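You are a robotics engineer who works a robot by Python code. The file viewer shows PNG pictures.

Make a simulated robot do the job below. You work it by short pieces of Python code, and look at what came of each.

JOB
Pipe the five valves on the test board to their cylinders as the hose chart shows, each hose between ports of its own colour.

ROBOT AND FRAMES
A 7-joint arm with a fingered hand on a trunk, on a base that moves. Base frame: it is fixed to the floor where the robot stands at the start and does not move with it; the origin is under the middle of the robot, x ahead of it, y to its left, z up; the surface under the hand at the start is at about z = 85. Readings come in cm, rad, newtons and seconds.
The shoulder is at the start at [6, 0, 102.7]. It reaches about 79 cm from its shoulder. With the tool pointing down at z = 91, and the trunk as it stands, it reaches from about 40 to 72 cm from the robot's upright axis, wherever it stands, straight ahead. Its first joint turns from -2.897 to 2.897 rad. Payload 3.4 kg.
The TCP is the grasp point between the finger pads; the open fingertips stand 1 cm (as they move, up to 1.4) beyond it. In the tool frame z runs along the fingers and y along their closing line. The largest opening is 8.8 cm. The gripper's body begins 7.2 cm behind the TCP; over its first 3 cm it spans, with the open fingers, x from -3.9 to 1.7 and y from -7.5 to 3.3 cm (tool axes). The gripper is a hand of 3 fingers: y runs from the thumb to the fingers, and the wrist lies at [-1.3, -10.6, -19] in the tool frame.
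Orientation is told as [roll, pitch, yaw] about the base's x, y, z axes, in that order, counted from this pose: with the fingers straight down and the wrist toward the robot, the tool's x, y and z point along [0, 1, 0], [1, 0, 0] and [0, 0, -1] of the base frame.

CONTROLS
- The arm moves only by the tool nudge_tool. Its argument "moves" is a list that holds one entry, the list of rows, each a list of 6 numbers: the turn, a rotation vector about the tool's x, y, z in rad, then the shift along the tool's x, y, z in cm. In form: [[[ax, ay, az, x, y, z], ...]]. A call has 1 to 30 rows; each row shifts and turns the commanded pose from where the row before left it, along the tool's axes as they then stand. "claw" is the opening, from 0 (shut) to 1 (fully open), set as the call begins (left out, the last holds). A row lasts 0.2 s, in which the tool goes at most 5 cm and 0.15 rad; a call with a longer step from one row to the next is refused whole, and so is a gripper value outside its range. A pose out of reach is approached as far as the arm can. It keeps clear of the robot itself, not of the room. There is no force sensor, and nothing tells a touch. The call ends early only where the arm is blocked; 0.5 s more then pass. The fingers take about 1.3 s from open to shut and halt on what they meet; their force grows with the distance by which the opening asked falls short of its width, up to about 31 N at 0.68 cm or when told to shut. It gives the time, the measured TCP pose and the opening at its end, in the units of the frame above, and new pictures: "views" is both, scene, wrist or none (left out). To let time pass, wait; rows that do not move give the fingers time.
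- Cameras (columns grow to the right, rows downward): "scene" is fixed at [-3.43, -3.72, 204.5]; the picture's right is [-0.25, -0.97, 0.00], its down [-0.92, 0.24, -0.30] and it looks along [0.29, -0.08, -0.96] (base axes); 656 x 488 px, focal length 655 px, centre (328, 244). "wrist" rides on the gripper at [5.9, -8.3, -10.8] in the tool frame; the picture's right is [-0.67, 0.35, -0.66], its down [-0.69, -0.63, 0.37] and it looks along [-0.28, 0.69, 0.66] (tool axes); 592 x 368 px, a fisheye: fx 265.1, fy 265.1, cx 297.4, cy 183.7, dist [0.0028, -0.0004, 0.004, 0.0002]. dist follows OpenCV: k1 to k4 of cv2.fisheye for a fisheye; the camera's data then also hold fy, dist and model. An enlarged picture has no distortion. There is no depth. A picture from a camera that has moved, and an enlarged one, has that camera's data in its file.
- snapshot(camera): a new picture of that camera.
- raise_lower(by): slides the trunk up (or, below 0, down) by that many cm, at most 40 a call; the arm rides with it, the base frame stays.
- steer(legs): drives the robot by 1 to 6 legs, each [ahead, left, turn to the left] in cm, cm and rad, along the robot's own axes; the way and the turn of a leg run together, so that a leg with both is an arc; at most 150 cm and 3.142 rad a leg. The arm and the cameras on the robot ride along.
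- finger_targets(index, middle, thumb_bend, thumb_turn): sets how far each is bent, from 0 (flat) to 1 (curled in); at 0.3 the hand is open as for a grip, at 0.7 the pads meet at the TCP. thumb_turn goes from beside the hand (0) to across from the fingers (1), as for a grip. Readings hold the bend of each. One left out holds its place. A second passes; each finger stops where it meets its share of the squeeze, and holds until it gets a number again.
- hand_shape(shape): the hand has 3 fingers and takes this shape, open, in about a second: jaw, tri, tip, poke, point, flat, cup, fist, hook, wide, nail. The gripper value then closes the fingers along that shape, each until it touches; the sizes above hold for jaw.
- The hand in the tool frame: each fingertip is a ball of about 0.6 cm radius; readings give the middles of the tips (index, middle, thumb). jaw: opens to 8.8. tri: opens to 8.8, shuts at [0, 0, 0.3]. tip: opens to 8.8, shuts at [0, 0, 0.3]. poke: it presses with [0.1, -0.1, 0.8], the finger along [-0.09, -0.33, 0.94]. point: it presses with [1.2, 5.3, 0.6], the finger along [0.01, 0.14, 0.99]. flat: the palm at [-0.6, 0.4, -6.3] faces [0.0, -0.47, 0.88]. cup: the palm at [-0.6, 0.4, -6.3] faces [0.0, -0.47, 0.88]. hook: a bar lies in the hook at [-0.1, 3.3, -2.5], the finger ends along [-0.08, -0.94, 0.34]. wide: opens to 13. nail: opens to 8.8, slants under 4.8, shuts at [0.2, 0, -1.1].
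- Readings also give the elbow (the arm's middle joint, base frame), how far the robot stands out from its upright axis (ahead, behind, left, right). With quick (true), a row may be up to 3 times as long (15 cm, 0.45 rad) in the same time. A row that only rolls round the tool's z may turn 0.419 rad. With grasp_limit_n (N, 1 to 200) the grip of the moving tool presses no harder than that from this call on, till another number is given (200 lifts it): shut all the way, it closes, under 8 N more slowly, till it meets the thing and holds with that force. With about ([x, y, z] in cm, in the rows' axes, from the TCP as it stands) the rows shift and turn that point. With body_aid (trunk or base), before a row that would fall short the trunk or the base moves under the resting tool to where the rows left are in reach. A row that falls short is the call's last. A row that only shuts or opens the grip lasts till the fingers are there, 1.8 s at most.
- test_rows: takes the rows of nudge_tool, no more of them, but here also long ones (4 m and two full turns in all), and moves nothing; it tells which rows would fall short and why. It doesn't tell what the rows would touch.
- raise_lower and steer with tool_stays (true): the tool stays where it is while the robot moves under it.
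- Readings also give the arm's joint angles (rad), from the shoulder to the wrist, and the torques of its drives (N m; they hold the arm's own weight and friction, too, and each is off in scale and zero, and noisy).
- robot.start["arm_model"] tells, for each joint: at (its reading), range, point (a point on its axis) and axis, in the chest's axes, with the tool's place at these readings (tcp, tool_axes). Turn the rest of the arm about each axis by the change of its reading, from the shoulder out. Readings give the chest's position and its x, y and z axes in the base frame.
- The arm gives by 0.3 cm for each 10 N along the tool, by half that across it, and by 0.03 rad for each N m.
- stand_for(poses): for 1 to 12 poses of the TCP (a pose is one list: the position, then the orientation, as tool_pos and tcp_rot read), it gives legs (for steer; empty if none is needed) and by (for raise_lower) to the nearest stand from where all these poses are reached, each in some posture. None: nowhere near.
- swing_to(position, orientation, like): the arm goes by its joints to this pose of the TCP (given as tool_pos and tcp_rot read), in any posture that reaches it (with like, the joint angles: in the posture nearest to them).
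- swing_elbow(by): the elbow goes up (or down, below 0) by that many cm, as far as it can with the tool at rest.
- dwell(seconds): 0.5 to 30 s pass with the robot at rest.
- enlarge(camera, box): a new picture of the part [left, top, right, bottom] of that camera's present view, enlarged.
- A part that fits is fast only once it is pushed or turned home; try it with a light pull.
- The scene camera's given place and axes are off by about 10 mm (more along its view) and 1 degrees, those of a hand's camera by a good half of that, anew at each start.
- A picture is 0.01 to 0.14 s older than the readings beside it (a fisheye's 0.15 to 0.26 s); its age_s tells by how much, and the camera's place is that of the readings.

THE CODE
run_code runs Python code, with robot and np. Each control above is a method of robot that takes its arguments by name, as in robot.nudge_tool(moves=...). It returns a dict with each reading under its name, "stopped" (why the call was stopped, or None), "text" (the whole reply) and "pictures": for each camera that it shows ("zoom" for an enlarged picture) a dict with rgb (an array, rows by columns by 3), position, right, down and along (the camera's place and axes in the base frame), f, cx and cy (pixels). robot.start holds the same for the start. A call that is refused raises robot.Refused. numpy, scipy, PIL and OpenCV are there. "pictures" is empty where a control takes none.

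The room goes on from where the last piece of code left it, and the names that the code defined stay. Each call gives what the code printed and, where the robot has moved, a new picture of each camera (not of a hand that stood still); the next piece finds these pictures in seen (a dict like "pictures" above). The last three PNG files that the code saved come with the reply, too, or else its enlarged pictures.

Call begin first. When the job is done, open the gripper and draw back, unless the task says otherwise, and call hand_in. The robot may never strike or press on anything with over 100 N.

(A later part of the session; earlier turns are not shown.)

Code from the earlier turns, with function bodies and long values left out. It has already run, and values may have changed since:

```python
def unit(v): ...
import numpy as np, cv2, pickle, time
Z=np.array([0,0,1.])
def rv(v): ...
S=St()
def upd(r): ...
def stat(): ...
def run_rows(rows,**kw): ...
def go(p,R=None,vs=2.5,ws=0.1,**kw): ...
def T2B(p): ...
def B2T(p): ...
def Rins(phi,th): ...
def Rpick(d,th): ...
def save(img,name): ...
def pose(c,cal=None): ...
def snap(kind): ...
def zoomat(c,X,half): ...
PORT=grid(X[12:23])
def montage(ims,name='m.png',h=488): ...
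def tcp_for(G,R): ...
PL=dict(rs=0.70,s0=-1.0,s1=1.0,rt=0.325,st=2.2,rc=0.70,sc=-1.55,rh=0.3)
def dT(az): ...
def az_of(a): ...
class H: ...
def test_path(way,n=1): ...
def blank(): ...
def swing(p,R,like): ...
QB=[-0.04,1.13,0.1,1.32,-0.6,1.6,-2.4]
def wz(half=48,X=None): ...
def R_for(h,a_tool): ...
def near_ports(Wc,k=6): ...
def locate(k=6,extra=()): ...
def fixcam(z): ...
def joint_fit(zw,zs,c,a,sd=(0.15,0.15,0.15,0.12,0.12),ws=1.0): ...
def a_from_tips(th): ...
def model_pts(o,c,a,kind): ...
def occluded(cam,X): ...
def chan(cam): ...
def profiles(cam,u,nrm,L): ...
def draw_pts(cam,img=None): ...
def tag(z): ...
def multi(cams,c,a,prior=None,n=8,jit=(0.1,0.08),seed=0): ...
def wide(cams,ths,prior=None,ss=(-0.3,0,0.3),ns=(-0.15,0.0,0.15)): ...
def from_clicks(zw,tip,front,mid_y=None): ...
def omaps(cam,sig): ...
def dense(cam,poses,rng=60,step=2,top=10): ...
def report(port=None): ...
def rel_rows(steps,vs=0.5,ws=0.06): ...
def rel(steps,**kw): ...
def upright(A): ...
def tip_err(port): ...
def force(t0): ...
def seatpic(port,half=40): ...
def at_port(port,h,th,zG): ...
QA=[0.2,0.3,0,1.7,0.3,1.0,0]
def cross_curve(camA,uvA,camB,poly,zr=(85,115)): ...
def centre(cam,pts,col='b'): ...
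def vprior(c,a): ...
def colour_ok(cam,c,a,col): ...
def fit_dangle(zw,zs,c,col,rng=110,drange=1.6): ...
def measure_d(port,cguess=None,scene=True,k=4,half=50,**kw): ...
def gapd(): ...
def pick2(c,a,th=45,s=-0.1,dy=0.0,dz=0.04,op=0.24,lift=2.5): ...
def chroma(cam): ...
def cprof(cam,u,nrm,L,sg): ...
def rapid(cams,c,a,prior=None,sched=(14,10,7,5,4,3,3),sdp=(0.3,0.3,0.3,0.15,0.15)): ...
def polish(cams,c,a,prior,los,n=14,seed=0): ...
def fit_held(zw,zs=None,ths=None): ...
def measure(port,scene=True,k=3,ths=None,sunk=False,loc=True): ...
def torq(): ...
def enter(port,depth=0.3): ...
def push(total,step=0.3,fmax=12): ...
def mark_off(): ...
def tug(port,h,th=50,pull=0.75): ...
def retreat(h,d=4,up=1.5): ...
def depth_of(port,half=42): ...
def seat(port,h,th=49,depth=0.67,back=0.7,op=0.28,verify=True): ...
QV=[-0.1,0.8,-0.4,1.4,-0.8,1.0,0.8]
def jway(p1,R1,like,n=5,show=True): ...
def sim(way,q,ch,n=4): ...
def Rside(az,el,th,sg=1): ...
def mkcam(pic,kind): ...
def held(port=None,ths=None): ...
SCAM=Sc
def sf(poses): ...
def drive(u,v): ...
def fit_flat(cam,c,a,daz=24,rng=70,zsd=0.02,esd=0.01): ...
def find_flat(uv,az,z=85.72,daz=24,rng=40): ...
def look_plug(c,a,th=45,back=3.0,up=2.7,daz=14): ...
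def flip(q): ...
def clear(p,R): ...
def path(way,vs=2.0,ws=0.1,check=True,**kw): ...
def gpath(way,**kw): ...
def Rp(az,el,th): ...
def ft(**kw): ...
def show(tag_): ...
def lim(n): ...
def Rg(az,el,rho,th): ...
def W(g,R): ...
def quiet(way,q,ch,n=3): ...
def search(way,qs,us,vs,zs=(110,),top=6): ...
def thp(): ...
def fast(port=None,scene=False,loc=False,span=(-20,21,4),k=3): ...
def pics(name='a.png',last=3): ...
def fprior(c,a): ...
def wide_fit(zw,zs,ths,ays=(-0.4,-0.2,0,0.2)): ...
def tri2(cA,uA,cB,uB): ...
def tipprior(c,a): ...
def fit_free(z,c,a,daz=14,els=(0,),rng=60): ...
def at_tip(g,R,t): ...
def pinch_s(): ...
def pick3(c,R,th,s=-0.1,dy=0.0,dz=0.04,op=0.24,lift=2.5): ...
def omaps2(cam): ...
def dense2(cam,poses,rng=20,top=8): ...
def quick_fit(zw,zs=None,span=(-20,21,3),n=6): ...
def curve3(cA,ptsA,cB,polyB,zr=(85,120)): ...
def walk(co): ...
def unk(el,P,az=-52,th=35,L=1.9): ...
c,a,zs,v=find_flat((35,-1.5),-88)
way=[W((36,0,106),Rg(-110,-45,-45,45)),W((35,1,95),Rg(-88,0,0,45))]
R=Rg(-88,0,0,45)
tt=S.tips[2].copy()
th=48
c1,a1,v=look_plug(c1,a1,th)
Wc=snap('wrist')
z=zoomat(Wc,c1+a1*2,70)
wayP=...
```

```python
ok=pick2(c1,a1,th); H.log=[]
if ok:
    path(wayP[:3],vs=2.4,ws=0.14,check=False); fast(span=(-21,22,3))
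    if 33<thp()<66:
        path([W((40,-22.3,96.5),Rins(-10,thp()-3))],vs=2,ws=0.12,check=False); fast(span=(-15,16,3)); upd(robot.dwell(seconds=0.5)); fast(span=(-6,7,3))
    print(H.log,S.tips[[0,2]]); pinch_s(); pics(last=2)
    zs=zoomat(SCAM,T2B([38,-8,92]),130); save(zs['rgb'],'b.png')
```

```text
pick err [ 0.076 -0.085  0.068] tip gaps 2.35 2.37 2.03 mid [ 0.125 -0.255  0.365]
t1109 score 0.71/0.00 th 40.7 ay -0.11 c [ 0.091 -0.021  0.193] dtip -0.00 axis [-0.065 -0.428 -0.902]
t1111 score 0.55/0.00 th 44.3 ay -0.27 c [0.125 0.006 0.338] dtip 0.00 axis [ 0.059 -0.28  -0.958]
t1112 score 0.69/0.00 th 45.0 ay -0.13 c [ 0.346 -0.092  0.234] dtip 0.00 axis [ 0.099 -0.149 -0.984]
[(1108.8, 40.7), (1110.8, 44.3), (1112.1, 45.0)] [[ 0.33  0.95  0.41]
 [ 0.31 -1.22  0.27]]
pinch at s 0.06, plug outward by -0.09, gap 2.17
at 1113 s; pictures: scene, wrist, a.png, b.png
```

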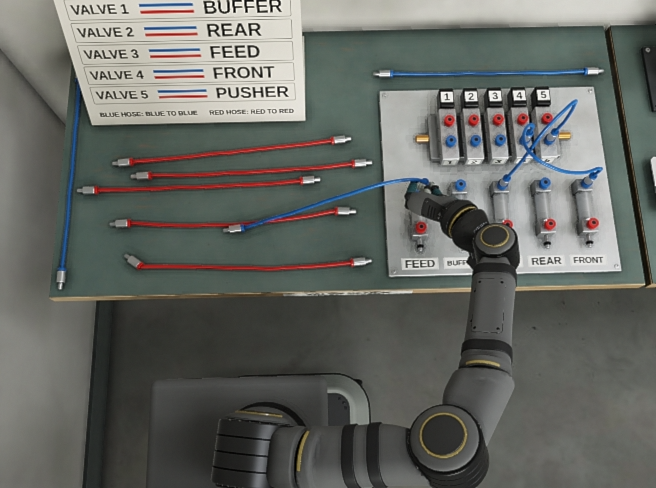

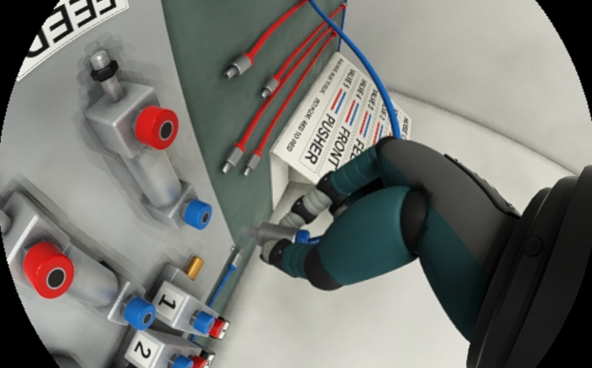

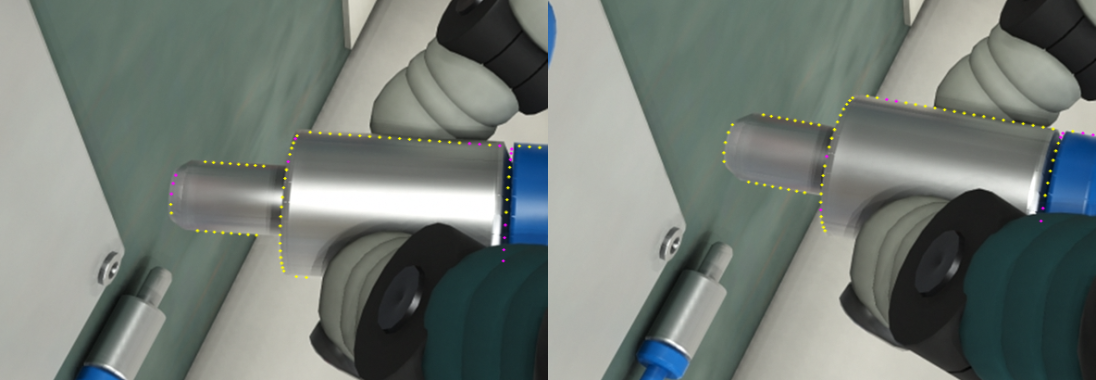

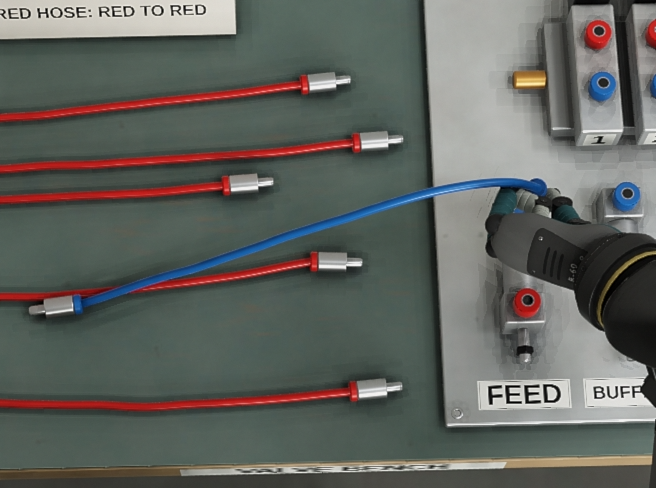

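```python
open('lib41.py','w').write('''
def relz(steps,**kw):
    rows,p,R=rel_rows(steps,**kw); run_rows(rows+[[0.]*6]); H.p,H.R=p,R
def rate():
    (t1,a1),(t2,a2)=H.log[-2:]; return (a2-a1)/max(t2-t1,0.8)
def hover(port,scene=True,first=1.4):
    relz([(Z*first-tip_err(port),upright(H.A),1.0)],ws=0.09); fast(port,scene=scene,loc=True,span=(-12,13,3),k=4)
    if H.v<0.45 or not 30<thp()<72: return False
    relz([(Z*0.5-tip_err(port),upright(H.A),0.5)]); fast(port,scene=scene,loc=True,span=(-6,7,3),k=4)
    for k in range(2):
        e=tip_err(port)
        if H.v>0.5 and np.linalg.norm(e[:2])<0.22 and abs(H.dtip)<0.2 and np.linalg.norm(upright(H.A))<0.07: return True
        relz([(Z*0.5-e,upright(H.A),0.5)]); fast(port,scene=scene,loc=True,span=(-6,7,3),k=4)
    return False
def put_in(port):
    r=rate()
    if abs(r)>0.8:
        d=np.radians(np.clip(r,-3,3)*1.4); Rr=rv(np.array([0,-d,0])); mid=(S.tips[0]+S.tips[2])/2
        H.c=mid+Rr@(H.c-mid); H.a=Rr@H.a; H.C=H.p+H.R@H.c; H.A=H.R@H.a; print('creep %.1f deg/s allowed for'%r)
    F=enter(port); Wc=snap('wrist'); z1=zoomat(Wc,PORT[port]+Z*1.0,46); ok=gapd()>1.75 and F[2]>-4.5
    if ok: push(1.2,0.3,fmax=10.5)
    Wc=snap('wrist'); z2=zoomat(Wc,PORT[port]+Z*1.0,46); print('gap %.2f'%gapd(),S.tips[[0,2]].ravel()); montage([z1['rgb'],z2['rgb']],'b.png',440); return ok
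''')
exec(open('lib41.py').read())
fast(span=(-9,10,3)); ok=hover('c1b'); print(ok,H.log[-4:]); 
if ok: put_in('c1b')
pics(last=2)
```

```text
t1112 score 0.72/0.00 th 50.4 ay -0.13 c [ 0.319 -0.095  0.243] dtip 0.00 axis [ 0.191 -0.161 -0.968]
pnp n 4 rms 0.25 true-read [-0.042  0.015  0.028] rot [ 0.     0.001 -0.001]
t1114 score 0.69/0.67 th 52.9 ay -0.24 c [ 0.157 -0.094  0.231] dtip 0.01 axis [ 0.019 -0.121 -0.992] tip-port [ 0.289 -0.294  1.522]
   hole shift [-0.503 -0.569] gap 2.25
pnp n 2 rms 0.01 true-read [-0.016 -0.109 -0.096] rot [-0.001  0.003 -0.003]
t1116 score 0.70/0.58 th 53.1 ay -0.24 c [ 0.157 -0.097  0.227] dtip 0.00 axis [ 0.003 -0.001 -1.   ] tip-port [-0.06  -0.005  0.477]
   hole shift [-0.306 -0.433] gap 2.25
True [(1112.1, 45.0), (1112.1, 50.4), (1114.4, 52.9), (1116.0, 53.1)]
entered, force [ 1.803 -0.148 -1.955]
  cmd 0.30 moved 0.21 Fz -3.1 thumb x -0.28
  cmd 0.60 moved 0.56 Fz -5.5 thumb x -0.48
  cmd 0.90 moved 0.68 Fz -9.1 thumb x -0.56
  cmd 1.20 moved 0.76 Fz -12.1 thumb x -0.73
gap 2.04 [ 0.14  0.86  0.4  -0.73 -0.95  0.07]
at 1121 s; pictures: scene, wrist, b.png, a.png
```

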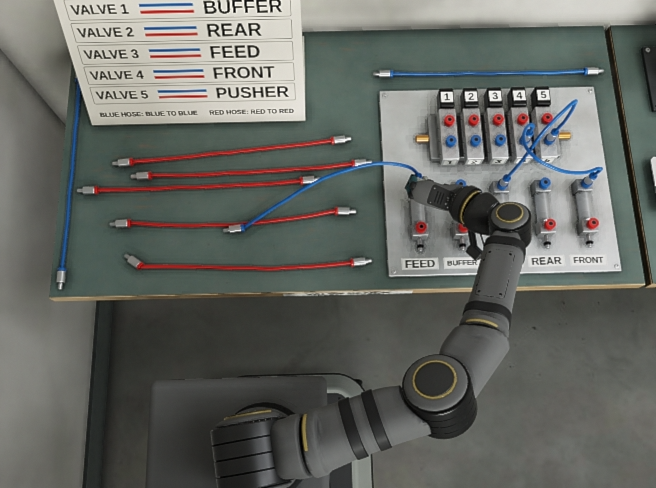

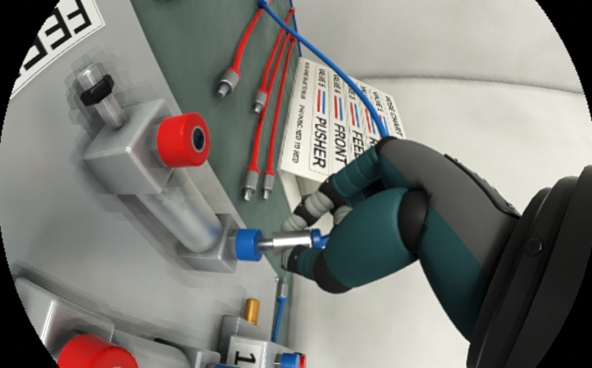

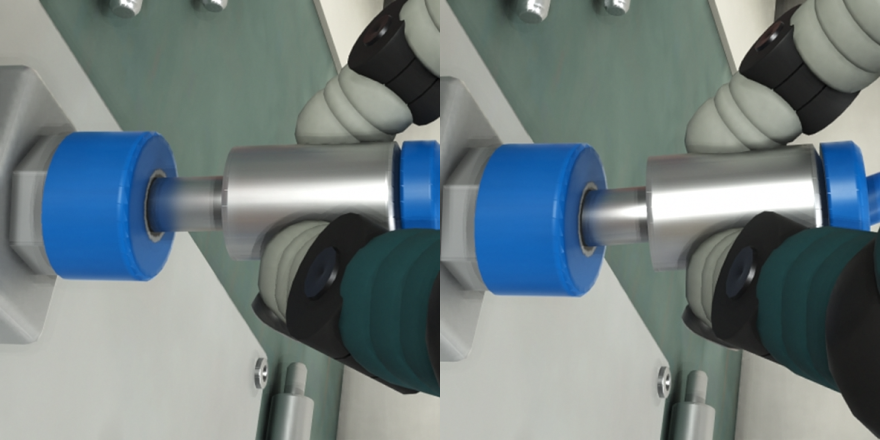

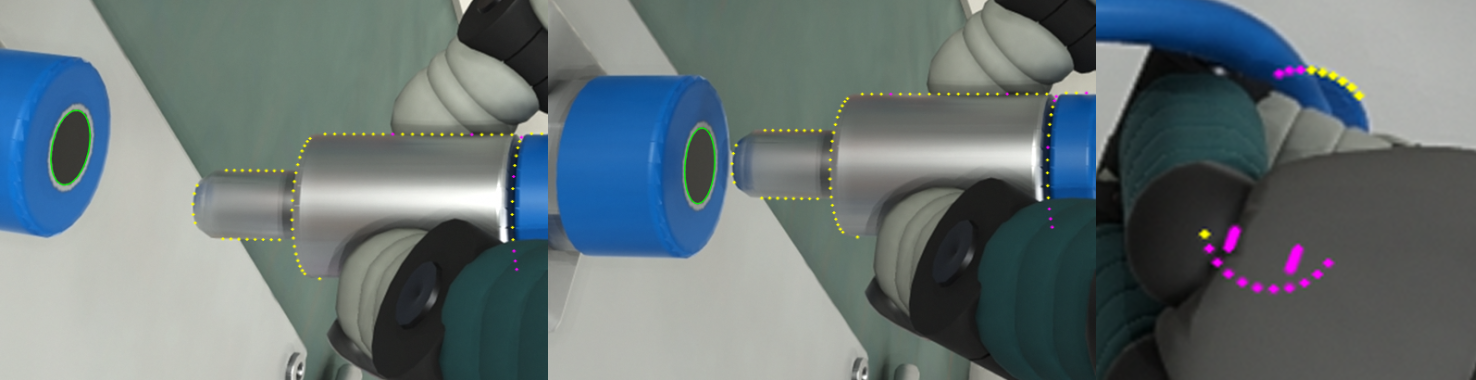

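```python
open('lib42.py','w').write('''
def sunk_fit(port,scene=False,loc=True,span=(-15,16,3)):
    H.col=port[-1]
    if loc: locate(k=3); mark_off(); H.dR=H.R@S.R.T
    else: H.p,H.R=S.p+H.off,H.dR@S.R
    Wc=snap('wrist'); H.t=S.r['time_s']; zw=tag(fixcam(zoomat(Wc,S.p+S.R@(H.c+0.8*H.a),46))); zw['sunk']=PORT[port][2]+0.05
    zs=tag(zoomat(SCAM,H.p+H.R@H.c,55)) if scene else None
    H.zw,H.zs=zw,zs; quick_fit(zw,zs,span,n=14); report(port); pinch_s(); H.shots.append((zw,zs,port,H.C.copy()))
''')
exec(open('lib42.py').read())
relz([(Z*0.55,np.zeros(3),0.25)]); print(force(H.t0),S.tips[[0,2]].ravel())
sunk_fit('c1b'); pics(last=1)
```

```text
[ 0.53  -2.064 -4.139] [ 0.14  0.86  0.4  -0.49 -0.89  0.13]
few ports ['c1r']
pnp n 1 rms 0.00 true-read [-0.061  0.024 -0.037] rot [-0.  0.  0.]
t1122 score 0.69/0.00 th 48.2 ay -0.38 c [-0.262  0.074  0.117] dtip -0.00 axis [-0.107 -0.124 -0.986] tip-port [-0.082 -0.096 -0.335]
pinch at s 0.19, plug outward by -0.03, gap 1.88
at 1122 s; pictures: scene, wrist, a.png
```

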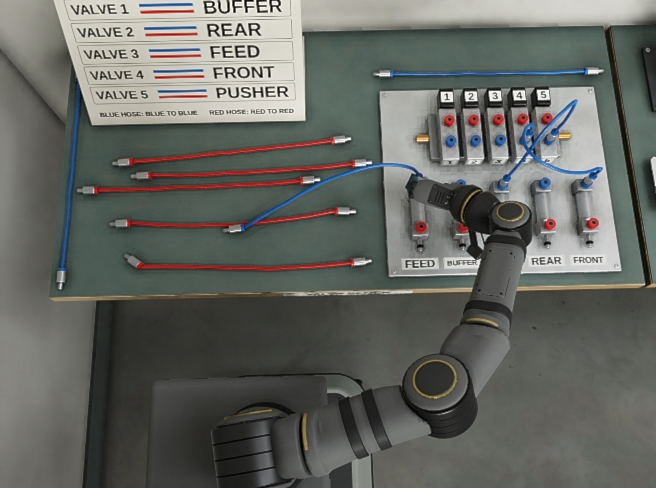

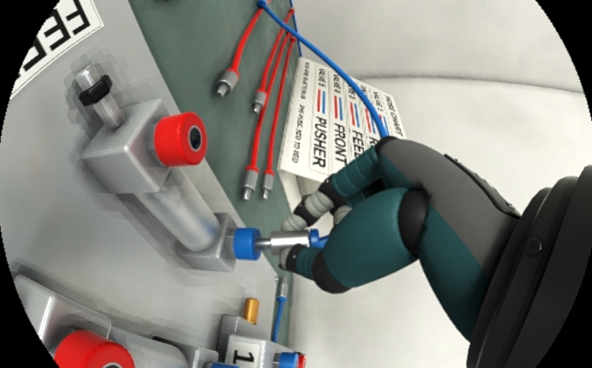

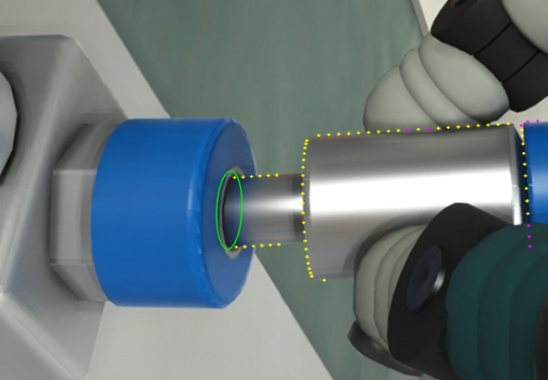

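```python
open('lib43.py','w').write('''
def mid_(): return (S.tips[0]+S.tips[2])/2
def push2(total=1.3,step=0.26,fmax=10.5):
    """push down; the fingers give sideways, so the hand moves to keep the pinch where it was"""
    p0=S.p.copy(); m0=mid_(); done=0; lat=np.zeros(3); log=[]
    while done<total-1e-6:
        d=-(S.R@(mid_()-m0)); d[2]=0; ff=-(S.R@np.array([-0.07,0,0])); ff[2]=0; dl=np.clip(d+ff-lat,-0.2,0.2); lat=lat+dl
        rel([(-Z*step+dl,np.zeros(3),0.15)]); done+=step; F=force(H.t0); log.append('%.2f/%.0f/%.2f'%(p0[2]-S.p[2],-F[2],np.linalg.norm(lat)))
        if -F[2]>fmax or gapd()<1.6: break
    print('push',' '.join(log)); return done
def put_in(port):
    r=rate()
    if abs(r)>0.8:
        d=np.radians(np.clip(r,-3,3)*1.4); Rr=rv(np.array([0,-d,0])); mid=mid_()
        H.c=mid+Rr@(H.c-mid); H.a=Rr@H.a; H.C=H.p+H.R@H.c; H.A=H.R@H.a; print('creep %.1f deg/s allowed for'%r)
    F=enter(port); ok=gapd()>1.75 and F[2]>-4.5
    if ok: push2()
    sunk_fit(port,loc=False); return -tip_err(port)[2]
''')
exec(open('lib43.py').read())
e=tip_err('c1b'); relz([(Z*0.15,np.zeros(3),0.2),(-e*[0.6,0.6,0],upright(H.A),0.2)],ws=0.05); sunk_fit('c1b',loc=False); H.t0=torq()
if np.linalg.norm(upright(H.A))<0.07:
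    push2(); sunk_fit('c1b',loc=False)
pics(last=2)
```

```text
t1123 score 0.47/0.00 th 50.8 ay -0.20 c [ 0.143 -0.112 -0.022] dtip -0.00 axis [ 0.077  0.167 -0.983] tip-port [-0.1   -0.006 -0.41 ]
pinch at s 0.14, plug outward by -0.34, gap 2.08
at 1123 s; pictures: scene, wrist, a.png
```

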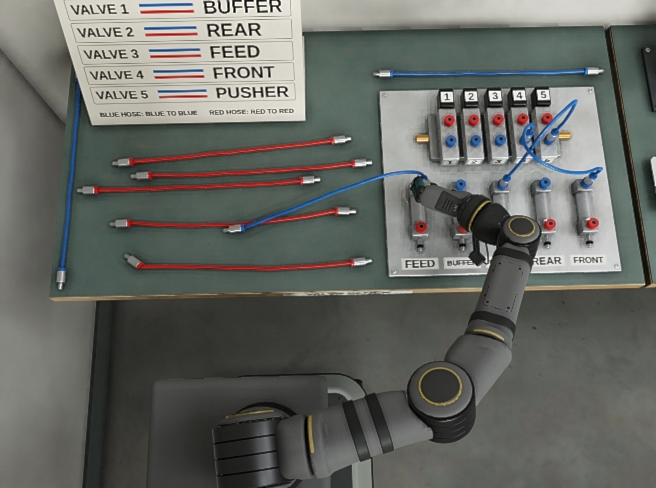

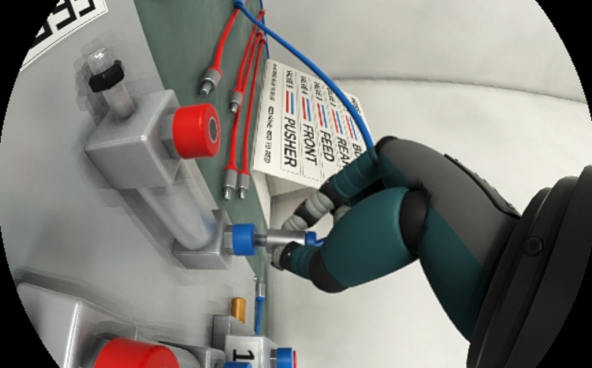

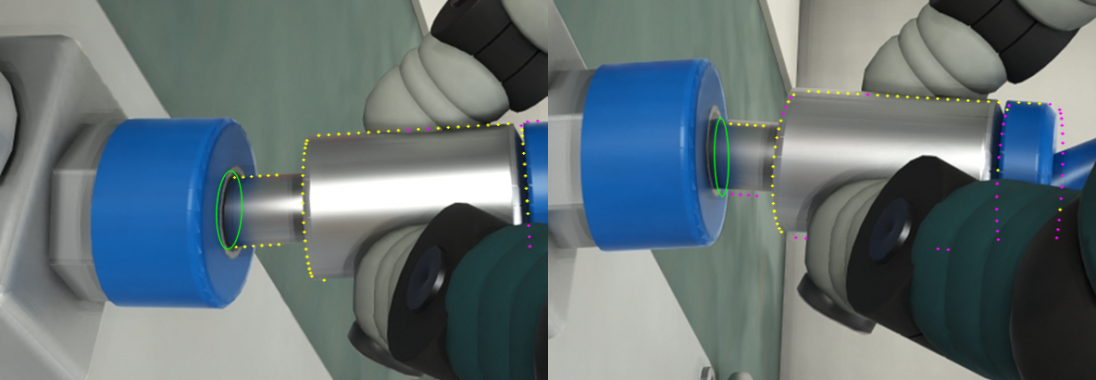

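```python
open('lib44.py','w').write('''
def sunk_fit(port,loc=True,show=True):
    H.col=port[-1]; P=PORT[port]
    if loc: locate(k=4,extra=[]); 
    if loc: mark_off(); H.dR=H.R@S.R.T
    else: H.p,H.R=S.p+H.off,H.dR@S.R
    Wc=snap('wrist'); H.t=S.r['time_s']; zw=tag(fixcam(zoomat(Wc,P+Z*1.5,46))); zw['sunk']=P[2]+0.05; o,_=pose(zw); los=unit((P-o)*[1,1,0]); side=np.cross(Z,los)
    def pr(c,a):
        x=c+a*((P[2]-0.1-c[2])/a[2])-P; return np.r_[x@los/0.05,x@side/0.15,fprior(c,a)*[0.6,0.5]]
    poses=[]
    for t1 in (-0.12,0,0.12):
        for t2 in np.arange(-0.16,0.17,0.04):
            a=unit(-Z+los*t1+side*t2); poses.append((P-a*(PL['st']-0.5),a))
    out=[rapid([zw],c,a,pr,sched=(7,5,4,3)) for v,c,a in dense2(zw,poses,top=10,rng=24)]; c,a,v=max(out,key=lambda b:b[2])
    c,a,v=polish([zw],c,a,pr,los,n=16); rapid([zw],c,a,pr,sched=(3,))
    H.C,H.A=c,a; H.c=H.R.T@(c-H.p); H.a=H.R.T@a; H.v=v; H.v2=0; H.dtip=0; H.zw=zw; H.shots.append((zw,None,port,c.copy()))
    if show: print('sunk: score %.2f depth %.2f tilt'%(v,-tip_err(port)[2]),np.round(B2T(a),2),'tip',np.round(B2T(tip_err(port)),2),'pinch-port',np.round(B2T(H.p+H.R@mid_()-P),2)); pinch_s()
''')
exec(open('lib44.py').read())
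sunk_fit('c1b'); pics(last=1); print(S.tips, B2T(S.p+S.R@np.array([5.9,-8.3,-10.8])))
```

```text
few ports ['c1r']
pnp n 1 rms 0.00 true-read [-0.007  0.039  0.083] rot [ 0. -0.  0.]
sunk: score 0.61 depth 0.36 tilt [ 0.01  0.15 -0.99] tip [-0.03  0.09 -0.36] pinch-port [ 0.1  -0.27  1.69]
pinch at s 0.17, plug outward by -0.14, gap 2.08
[[ 0.14  0.86  0.4 ]
 [-0.78 -0.16 -5.03]
 [-0.23 -1.18  0.2 ]] [ 28.49  -29.747  93.269]
at 1123 s; pictures: a.png
```

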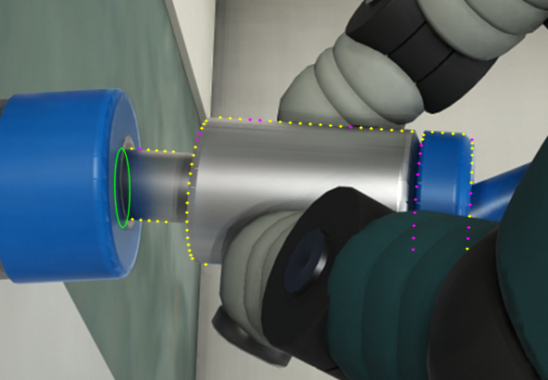

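```python
relz([(np.zeros(3),upright(H.A)*0.8,0.2)],ws=0.05); sunk_fit('c1b',loc=False); H.t0=torq()
if np.linalg.norm(upright(H.A))<0.08:
    push2(); sunk_fit('c1b',loc=False)
pics(last=2)
```

```text
sunk: score 0.63 depth 0.38 tilt [ 0.04  0.05 -1.  ] tip [-0.09  0.19 -0.38] pinch-port [0.07 0.01 1.55]
pinch at s 0.34, plug outward by -0.25, gap 2.08
push 0.11/1/0.05 0.17/4/0.05 0.34/6/0.08 0.51/8/0.09 0.57/11/0.15
sunk: score 0.56 depth 0.83 tilt [-0.01 -0.06 -1.  ] tip [ 0.01 -0.04 -0.83] pinch-port [0.14 0.26 1.21]
pinch at s 0.20, plug outward by -0.07, gap 1.98
at 1128 s; pictures: scene, wrist, a.png
```

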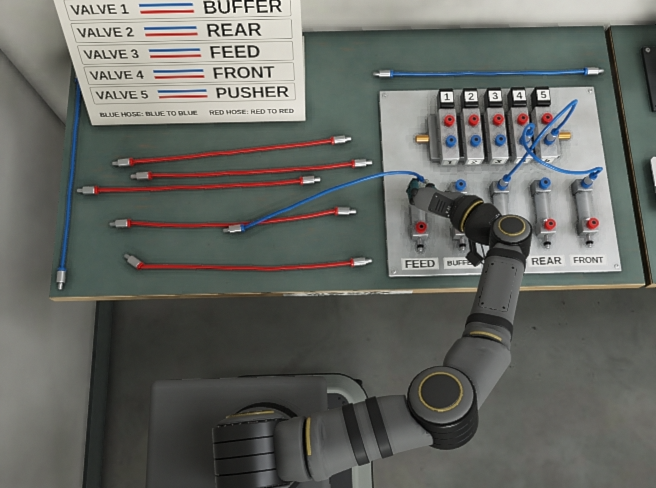

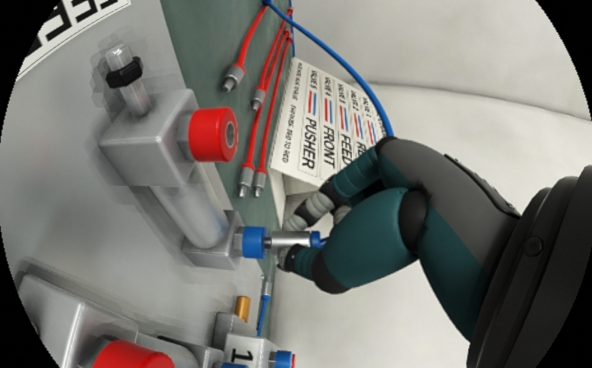

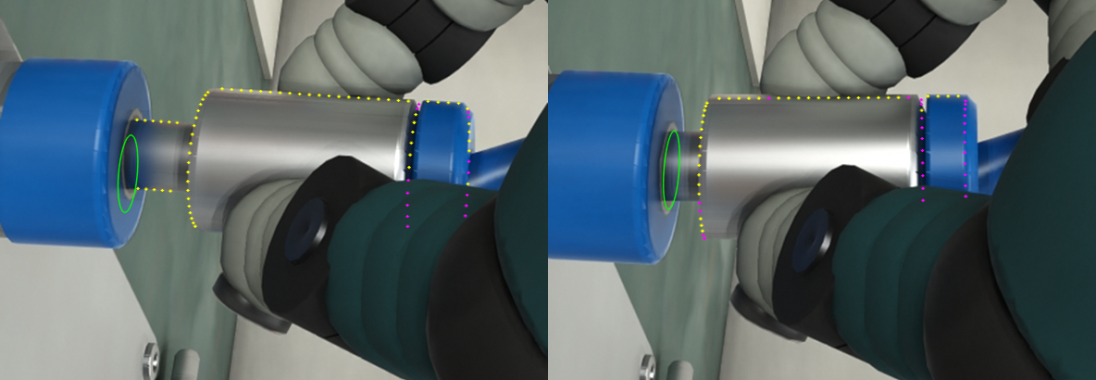

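```python
print(az_of(S.R[:,2]))
ok=seat('c1b',0,depth=0.8,back=0.65); print(ok)
if ok: retreat(0,d=5,up=1.0); go(S.p-dT(0)*2+Z*5,S.R,vs=1.2)
zs=zoomat(SCAM,T2B([38,0,90]),130); montage([H.seat,zs['rgb']],'a.png',488)
```

```text
6.694790053574321
pnp n 3 rms 0.06 true-read [ 0.032  0.018 -0.083] rot [-0.003  0.003 -0.003]
seat: gap 1.30 0.21/9 0.79/8 0.80/10 0.80/16 1.01/19
pnp n 3 rms 0.08 true-read [-0.115 -0.136  0.047] rot [-0.003  0.006 -0.003]
DEPTH c1b 1.25 (score 0.58)
True
at 1144 s; pictures: scene, wrist, a.png
```

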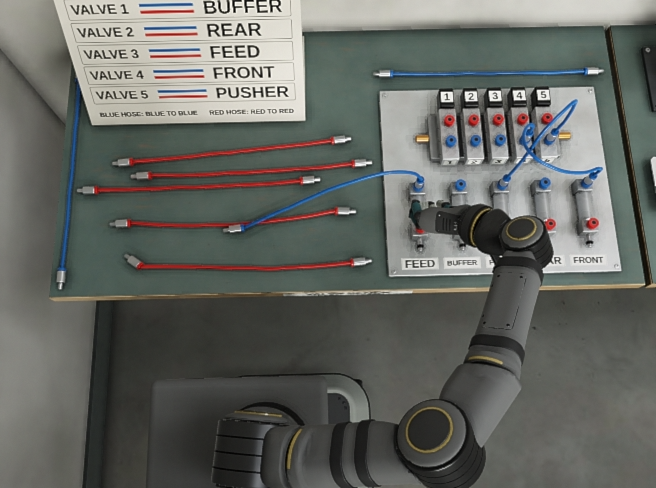

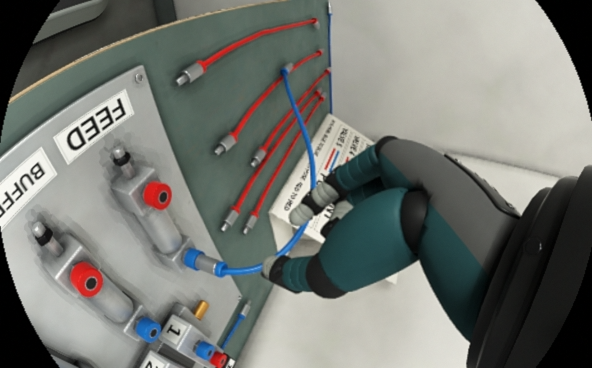

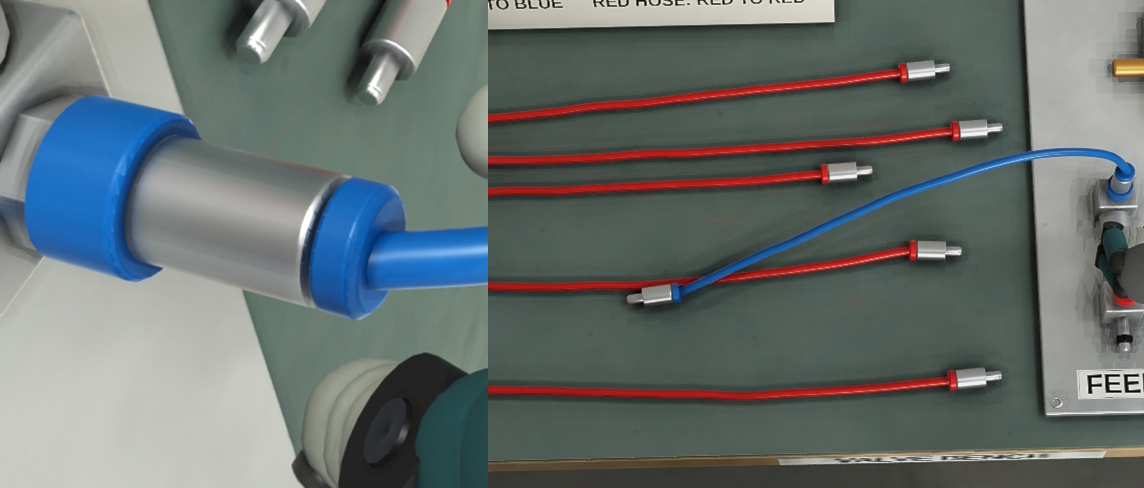

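```python
th=48
wayQ=[W((35.6,13,85.7),Rg(95,0,0,th)),W((37,8,92),Rg(99,-28,5,th)),W((45,0,98),Rg(82,-65,15,th)),W((53,-13,100),Rg(40,-85,42,th)),W((55,-27,100),Rg(-18,-90,80,th)),W((52,-36.5,98),Rins(-132,th)),W((50.1,-37.9,93.5),Rins(-135,th)),W((54,-35.5,96),Rins(-135,th))]
out=search(wayQ,[QA,QV,[0.8,1.2,0.8,1.2,1.4,1.0,-1.2]],(-10,-6,-2,1),(-26,-18,-10,-2),top=8); stat()
c,a,zs,v=find_flat((35.6,13),95); save(H.find,'a.png')
```

```text
margin 0.52 base (-6,-26,110) posture 1 elbow z 116 [-0.75  0.8  -0.03  1.99 -0.21 -0.67  1.19] [-0.46  1.27 -0.93  0.8  -0.07  1.26  0.63]
margin 0.46 base (-6,-26,110) posture 0 elbow z 118 [ 0.29  1.43  1.1   1.99  0.26 -0.7  -0.39] [ 0.08  1.15  0.47  0.8   1.79 -1.55 -2.18]
margin 0.40 base (-2,-26,110) posture 1 elbow z 119 [-1.03  0.77 -0.23  2.11 -0.13 -0.75  1.3 ] [-0.67  1.17 -1.03  1.18 -0.03  1.1   0.63]
margin 0.32 base (-6,-18,110) posture 1 elbow z 114 [-0.03  0.82  0.48  2.18 -0.32 -0.69  0.76] [-0.4   1.38 -1.22  0.85  0.26  1.14  0.42]
margin 0.31 base (1,-26,110) posture 1 elbow z 119 [-1.18  0.76 -0.3   2.19 -0.04 -0.79  1.33] [-0.81  1.15 -1.12  1.39  0.03  1.02  0.59]
margin 0.19 base (-6,-10,110) posture 1 elbow z 112 [ 0.6   0.98  0.79  2.3  -0.47 -0.55  0.42] [-0.22  1.44 -1.33  0.75  0.42  1.08  0.29]
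margin 0.18 base (-2,-18,110) posture 1 elbow z 113 [-0.22  0.73  0.35  2.31 -0.26 -0.82  0.85] [-0.62  1.41 -1.4   1.21  0.48  1.01  0.27]
margin 0.18 base (-6,-10,110) posture 0 elbow z 118 [ 0.09  0.73  0.33  2.3   2.49  0.77 -2.17] [ 0.22  1.15  0.12  0.75  2.04 -1.23 -2.4 ]
t 1143.9 p [ 29.14 -28.88  99.95] rpy [-0.71, -0.002, 1.361] w 2.27 q [ 1.682  1.038  1.155  1.463  0.014  1.168 -2.604] chest [ -8.58   7.5  110.32] base [-8.37, 7.57, -0.211]
plug [35.749 11.978 85.72 ] az 96.6 score 0.59
at 1144 s; pictures: a.png
```

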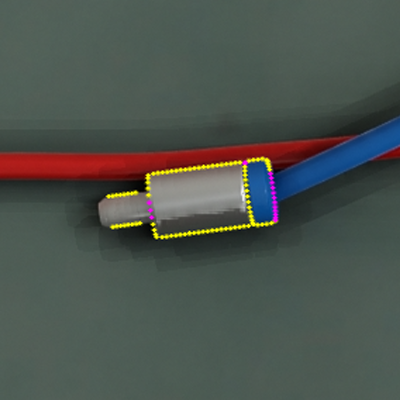

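```python
path([W((27,-18,112),Rins(10,45))],vs=2.2); drive(-18,-25); print(B2T(S.p))
p,R=W((24,-5,114),Rg(95,0,0,42)); swing(p,R,[-0.7,0.4,0,1.9,-0.2,-0.3,1.2]); drive(-6,-25); stat()
H.col='b'; th=42
path([W((35.5,10,97),Rg(96,0,0,th))],vs=2); c1,a1,v=look_plug(c,a,th,back=2.5,up=4.0); stat()
Wc=snap('wrist'); z=zoomat(Wc,c1+a1*2,70); montage([H.look,z['rgb']],'a.png',420)
```

```text
[ 18.858 -48.594 112.23 ]
swing q [ 0.07  -0.248  0.234  2.21  -2.051 -0.632  2.745] elbow [-15.104 -24.128 136.32 ]
t 1155.6 p [ 34.05 -12.57 114.04] rpy [0.73, -0.003, -0.121] w 2.26 q [ 0.07  -0.248  0.236  2.21  -2.051 -0.632  2.745] chest [-10.99 -23.25 110.28] base [-11.21, -23.21, -0.205]
wrist fit [35.918 11.927 85.723] az 97.3 score 0.81 shift [ 0.169 -0.051  0.003]
t 1160.3 p [37.23  1.67 90.02] rpy [0.737, -0.001, -0.099] w 2.26 q [-0.522  0.59   0.11   2.124 -0.3   -0.508  1.066] chest [-10.99 -23.21 110.28] base [-11.22, -23.2, -0.205]
at 1160 s; pictures: scene, wrist, a.png
```

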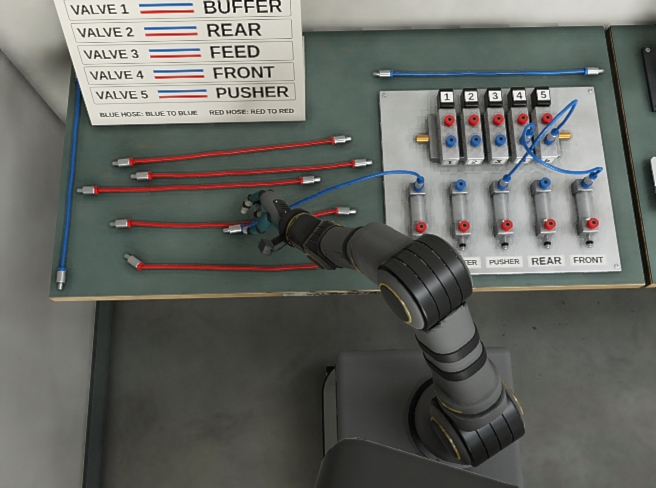

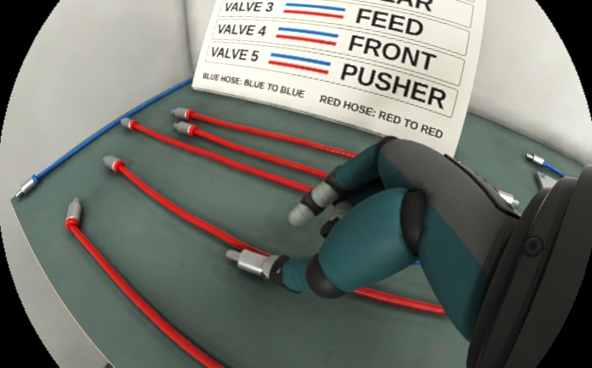

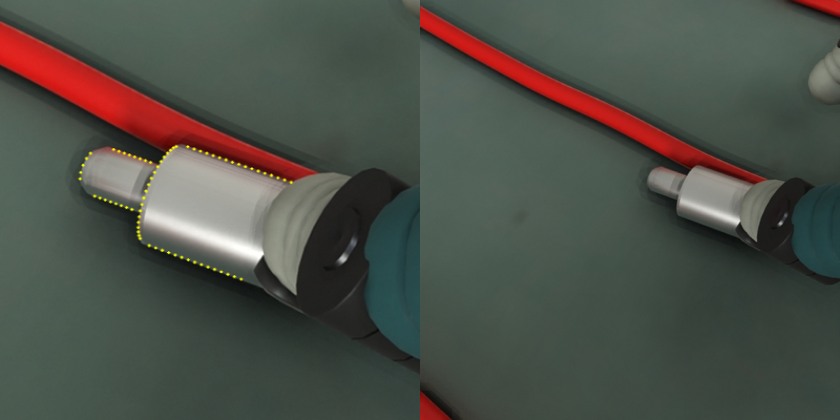

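```python
def nudge(g0,g1,R,k,vs=0.35):
    t=S.tips[k].copy(); g0=np.array(g0,float); g1=np.array(g1,float); d=unit(g1-g0)
    path([at_tip(g0+[0,0,2.4],R,t)],vs=1.2); path([at_tip(g0,R,t)],vs=0.5); path([at_tip(g1,R,t)],vs=vs)
    path([at_tip(g1-d*0.4+[0,0,0.3],R,t),at_tip(g1-d*0.5+[0,0,2.8],R,t)],vs=0.6)
nudge((35.3,16.2,85.68),(38.9,16.2,85.68),Rg(92,0,0,40),0)
c1,a1,v=look_plug(c1,a1,th,back=2.5,up=4.0); Wc=snap('wrist'); z=zoomat(Wc,c1+a1*2,70); montage([H.look,z['rgb']],'a.png',420)
th=44
wayQ=[W((37,8,92),Rg(103,-25,5,th)),W((45,0,98),Rg(82,-62,15,th)),W((53,-13,100),Rg(40,-85,42,th)),W((55,-27,100),Rg(-18,-90,80,th)),W((52,-36.5,98),Rins(-132,th))]
print(test_path([(tcp_for(c1,Rpick(a1,th)),Rpick(a1,th))]+wayQ+[W((50.1,-37.9,93.5),Rins(-135,th)),W((54,-35.5,96),Rins(-135,th))]))
```

```text
wrist fit [35.881 11.772 85.726] az 97.4 score 0.92 shift [-0.036 -0.155  0.003]
True
at 1170 s; pictures: scene, wrist, a.png
```

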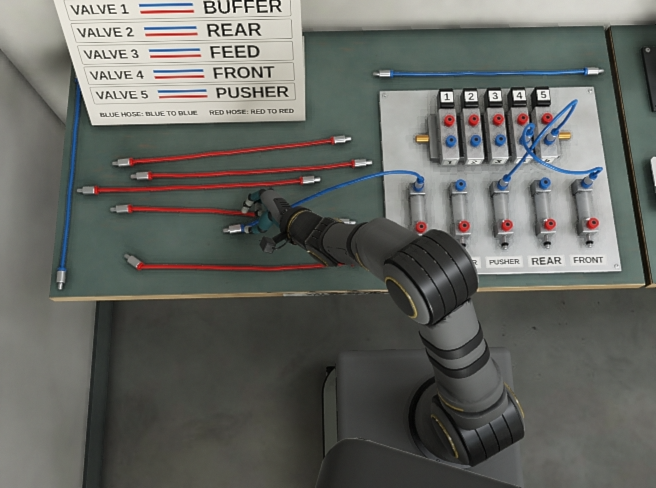

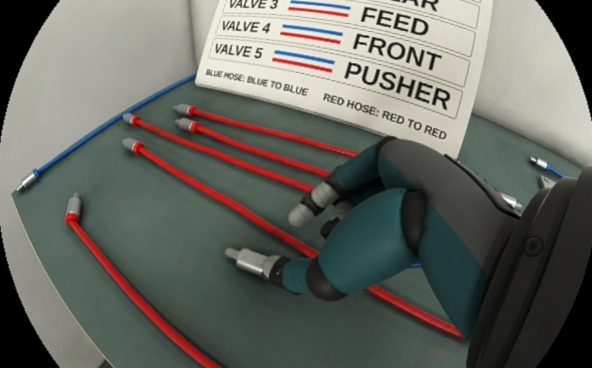

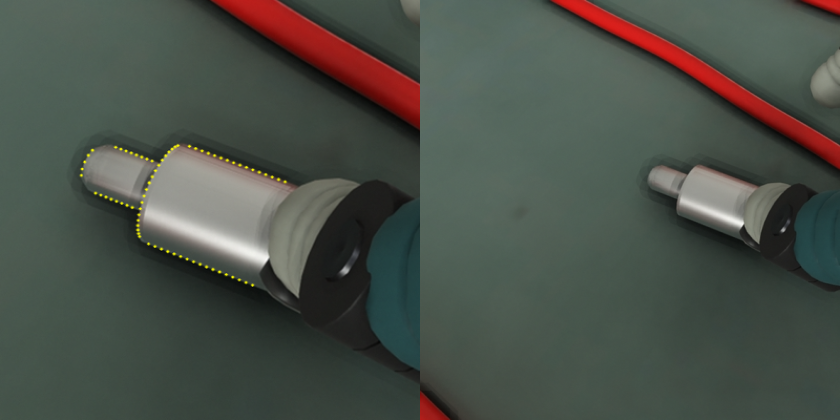

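```python
ok=pick2(c1,a1,th,lift=1.5); H.log=[]
if ok:
    path(wayQ[:2],vs=2.4,ws=0.14,check=False); fast(span=(-21,22,3)); pinch_s()
    if 28<thp()<66 and H.v>0.4:
        path(wayQ[2:],vs=2.6,ws=0.14,check=False); fast(span=(-21,22,3)); fast(span=(-6,7,3))
    print(H.log,S.tips[[0,2]].ravel()); pinch_s(); pics(last=2)
    zs=zoomat(SCAM,T2B([47,-30,100]),110); save(zs['rgb'],'b.png')
```

```text
pick err [ 0.063 -0.023 -0.013] tip gaps 2.37 2.32 1.96 mid [ 0.12  -0.175  0.395]
t1178 score 0.72/0.00 th 46.3 ay -0.13 c [-0.035 -0.138  0.305] dtip 0.00 axis [-0.062  0.412 -0.909]
pinch at s 0.05, plug outward by 0.06, gap 1.93
t1182 score 0.73/0.00 th 45.4 ay -0.11 c [ 0.114 -0.251  0.225] dtip 0.00 axis [-0.091  0.05  -0.995]
t1182 score 0.73/0.00 th 45.3 ay -0.11 c [ 0.114 -0.25   0.225] dtip -0.00 axis [-0.092  0.05  -0.995]
[(1178.3, 46.3), (1182.5, 45.4), (1182.5, 45.3)] [ 0.17  0.75  0.5   0.01 -1.34  0.26]
pinch at s 0.10, plug outward by -0.13, gap 2.11
at 1183 s; pictures: scene, wrist, a.png, b.png
```

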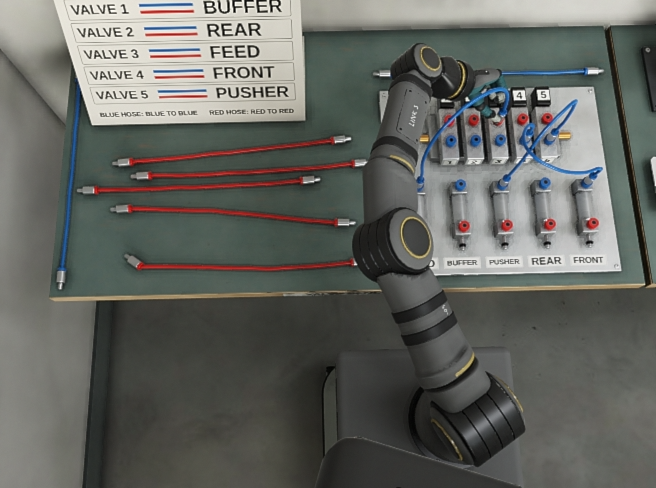

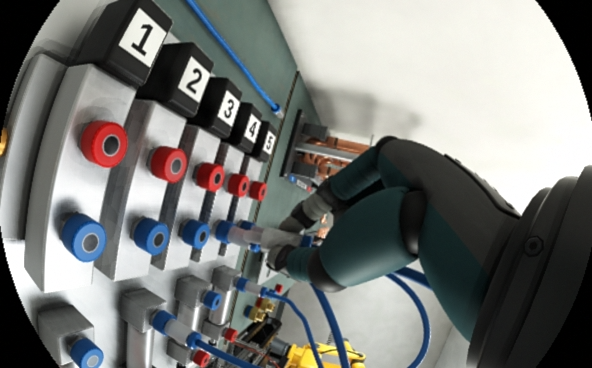

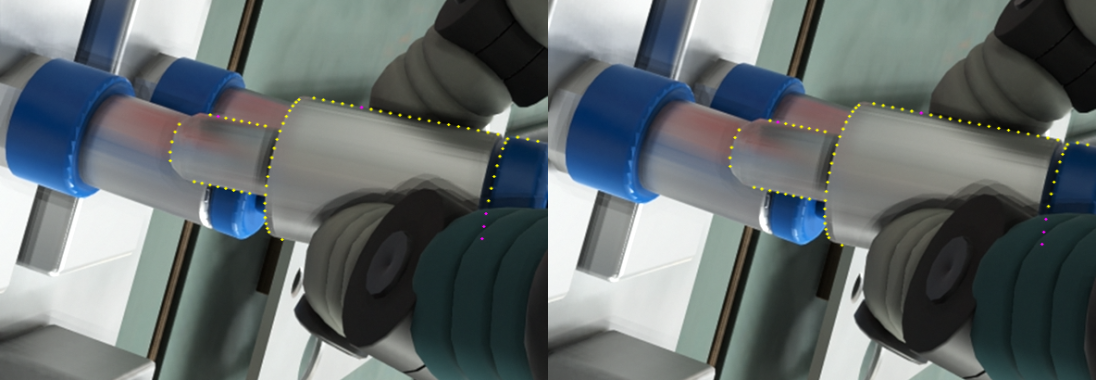

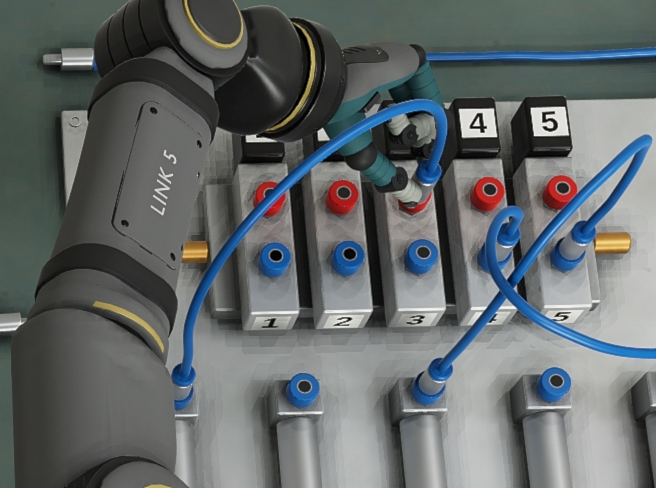

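```python
ok=hover('v3b'); print(ok,H.log[-3:])
if ok: d=put_in('v3b')
pics(last=2)
```

```text
pnp n 6 rms 0.16 true-read [-0.057  0.012 -0.028] rot [ 0.001 -0.004 -0.003]
t1185 score 0.76/0.43 th 42.9 ay 0.03 c [ 0.148 -0.197  0.291] dtip 0.03 axis [ 0.133 -0.058 -0.989] tip-port [0.388 0.072 1.402]
   hole shift [-0.109 -0.367] gap 1.96
pnp n 6 rms 0.25 true-read [-0.016  0.066 -0.023] rot [-0.001 -0.001 -0.004]
t1186 score 0.73/0.59 th 46.1 ay -0.14 c [-0.041 -0.195  0.333] dtip 0.15 axis [-0.162  0.073 -0.984] tip-port [-0.466  0.004  0.631]
   hole shift [0.362 0.279] gap 2.04
pnp n 6 rms 0.23 true-read [ 0.079 -0.006  0.008] rot [ 0.    -0.004 -0.002]
t1187 score 0.70/0.59 th 45.6 ay -0.17 c [ 0.03  -0.142  0.344] dtip 0.11 axis [-0.013  0.021 -1.   ] tip-port [-0.014  0.01   0.443]
   hole shift [-0.29 -0.48] gap 2.07
True [(1184.6, 42.9), (1185.8, 46.1), (1187.0, 45.6)]
entered, force [ 0.287  0.104 -4.493]
push 0.03/8/0.05 0.30/11/0.08
sunk: score 0.68 depth 0.14 tilt [ 0.07  0.05 -1.  ] tip [ 0.19 -0.03 -0.14] pinch-port [ 0.23 -0.05  1.92]
pinch at s 0.21, plug outward by 0.18, gap 1.78
at 1191 s; pictures: scene, wrist, a.png
```

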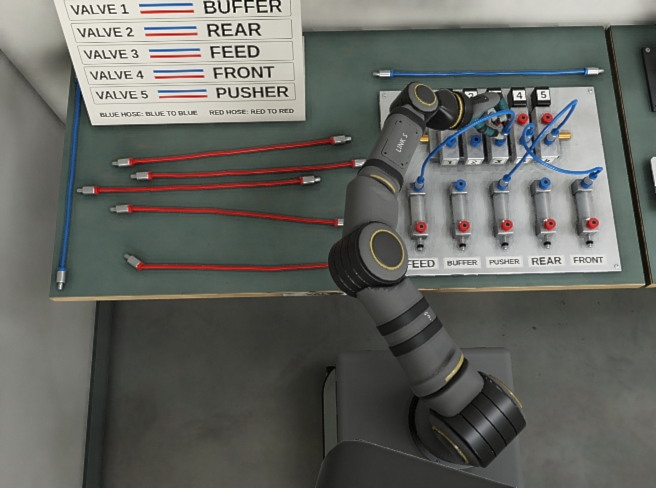

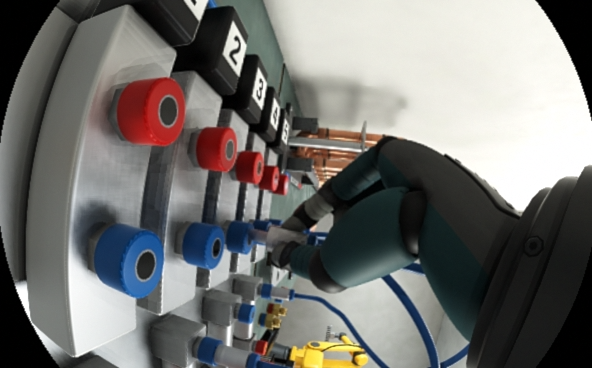

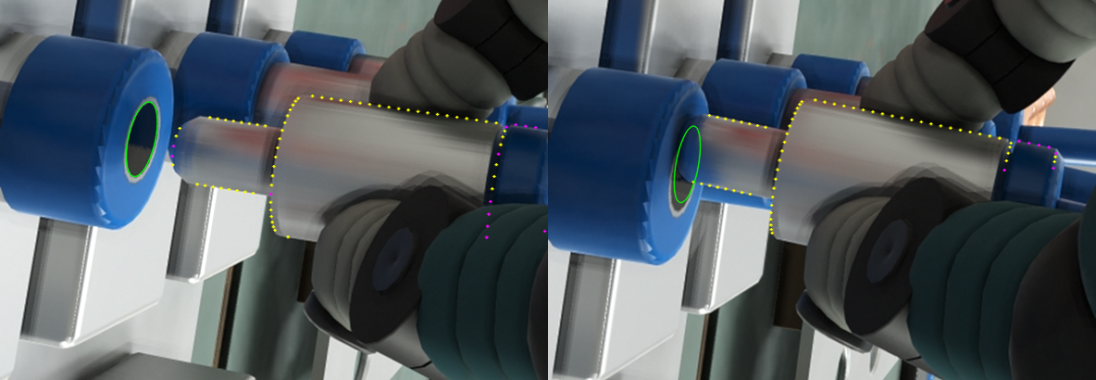

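```python
print(S.tips[[0,2]].ravel()); relz([(Z*0.95,np.zeros(3),0.3)]); print(S.tips[[0,2]].ravel(),force(H.t0))
fast('v3b',scene=True,loc=True,span=(-12,13,3),k=4); pinch_s(); pics(last=1)
```

```text
[ 0.02  0.82  0.39 -0.05 -0.95  0.18]
[ 0.02  0.82  0.39  0.51 -1.25  0.26] [ 0.448 -0.279 -1.102]
pnp n 5 rms 0.97 true-read [-0.03  -0.038 -0.002] rot [-0.001  0.001 -0.004]
t1192 score 0.70/0.56 th 41.9 ay -0.03 c [ 0.14  -0.138  0.359] dtip 0.02 axis [ 0.139 -0.042 -0.989] tip-port [0.404 0.083 0.02 ]
   hole shift None gap 2.13
pinch at s 0.07, plug outward by 0.11, gap 2.13
at 1193 s; pictures: scene, wrist, a.png
```

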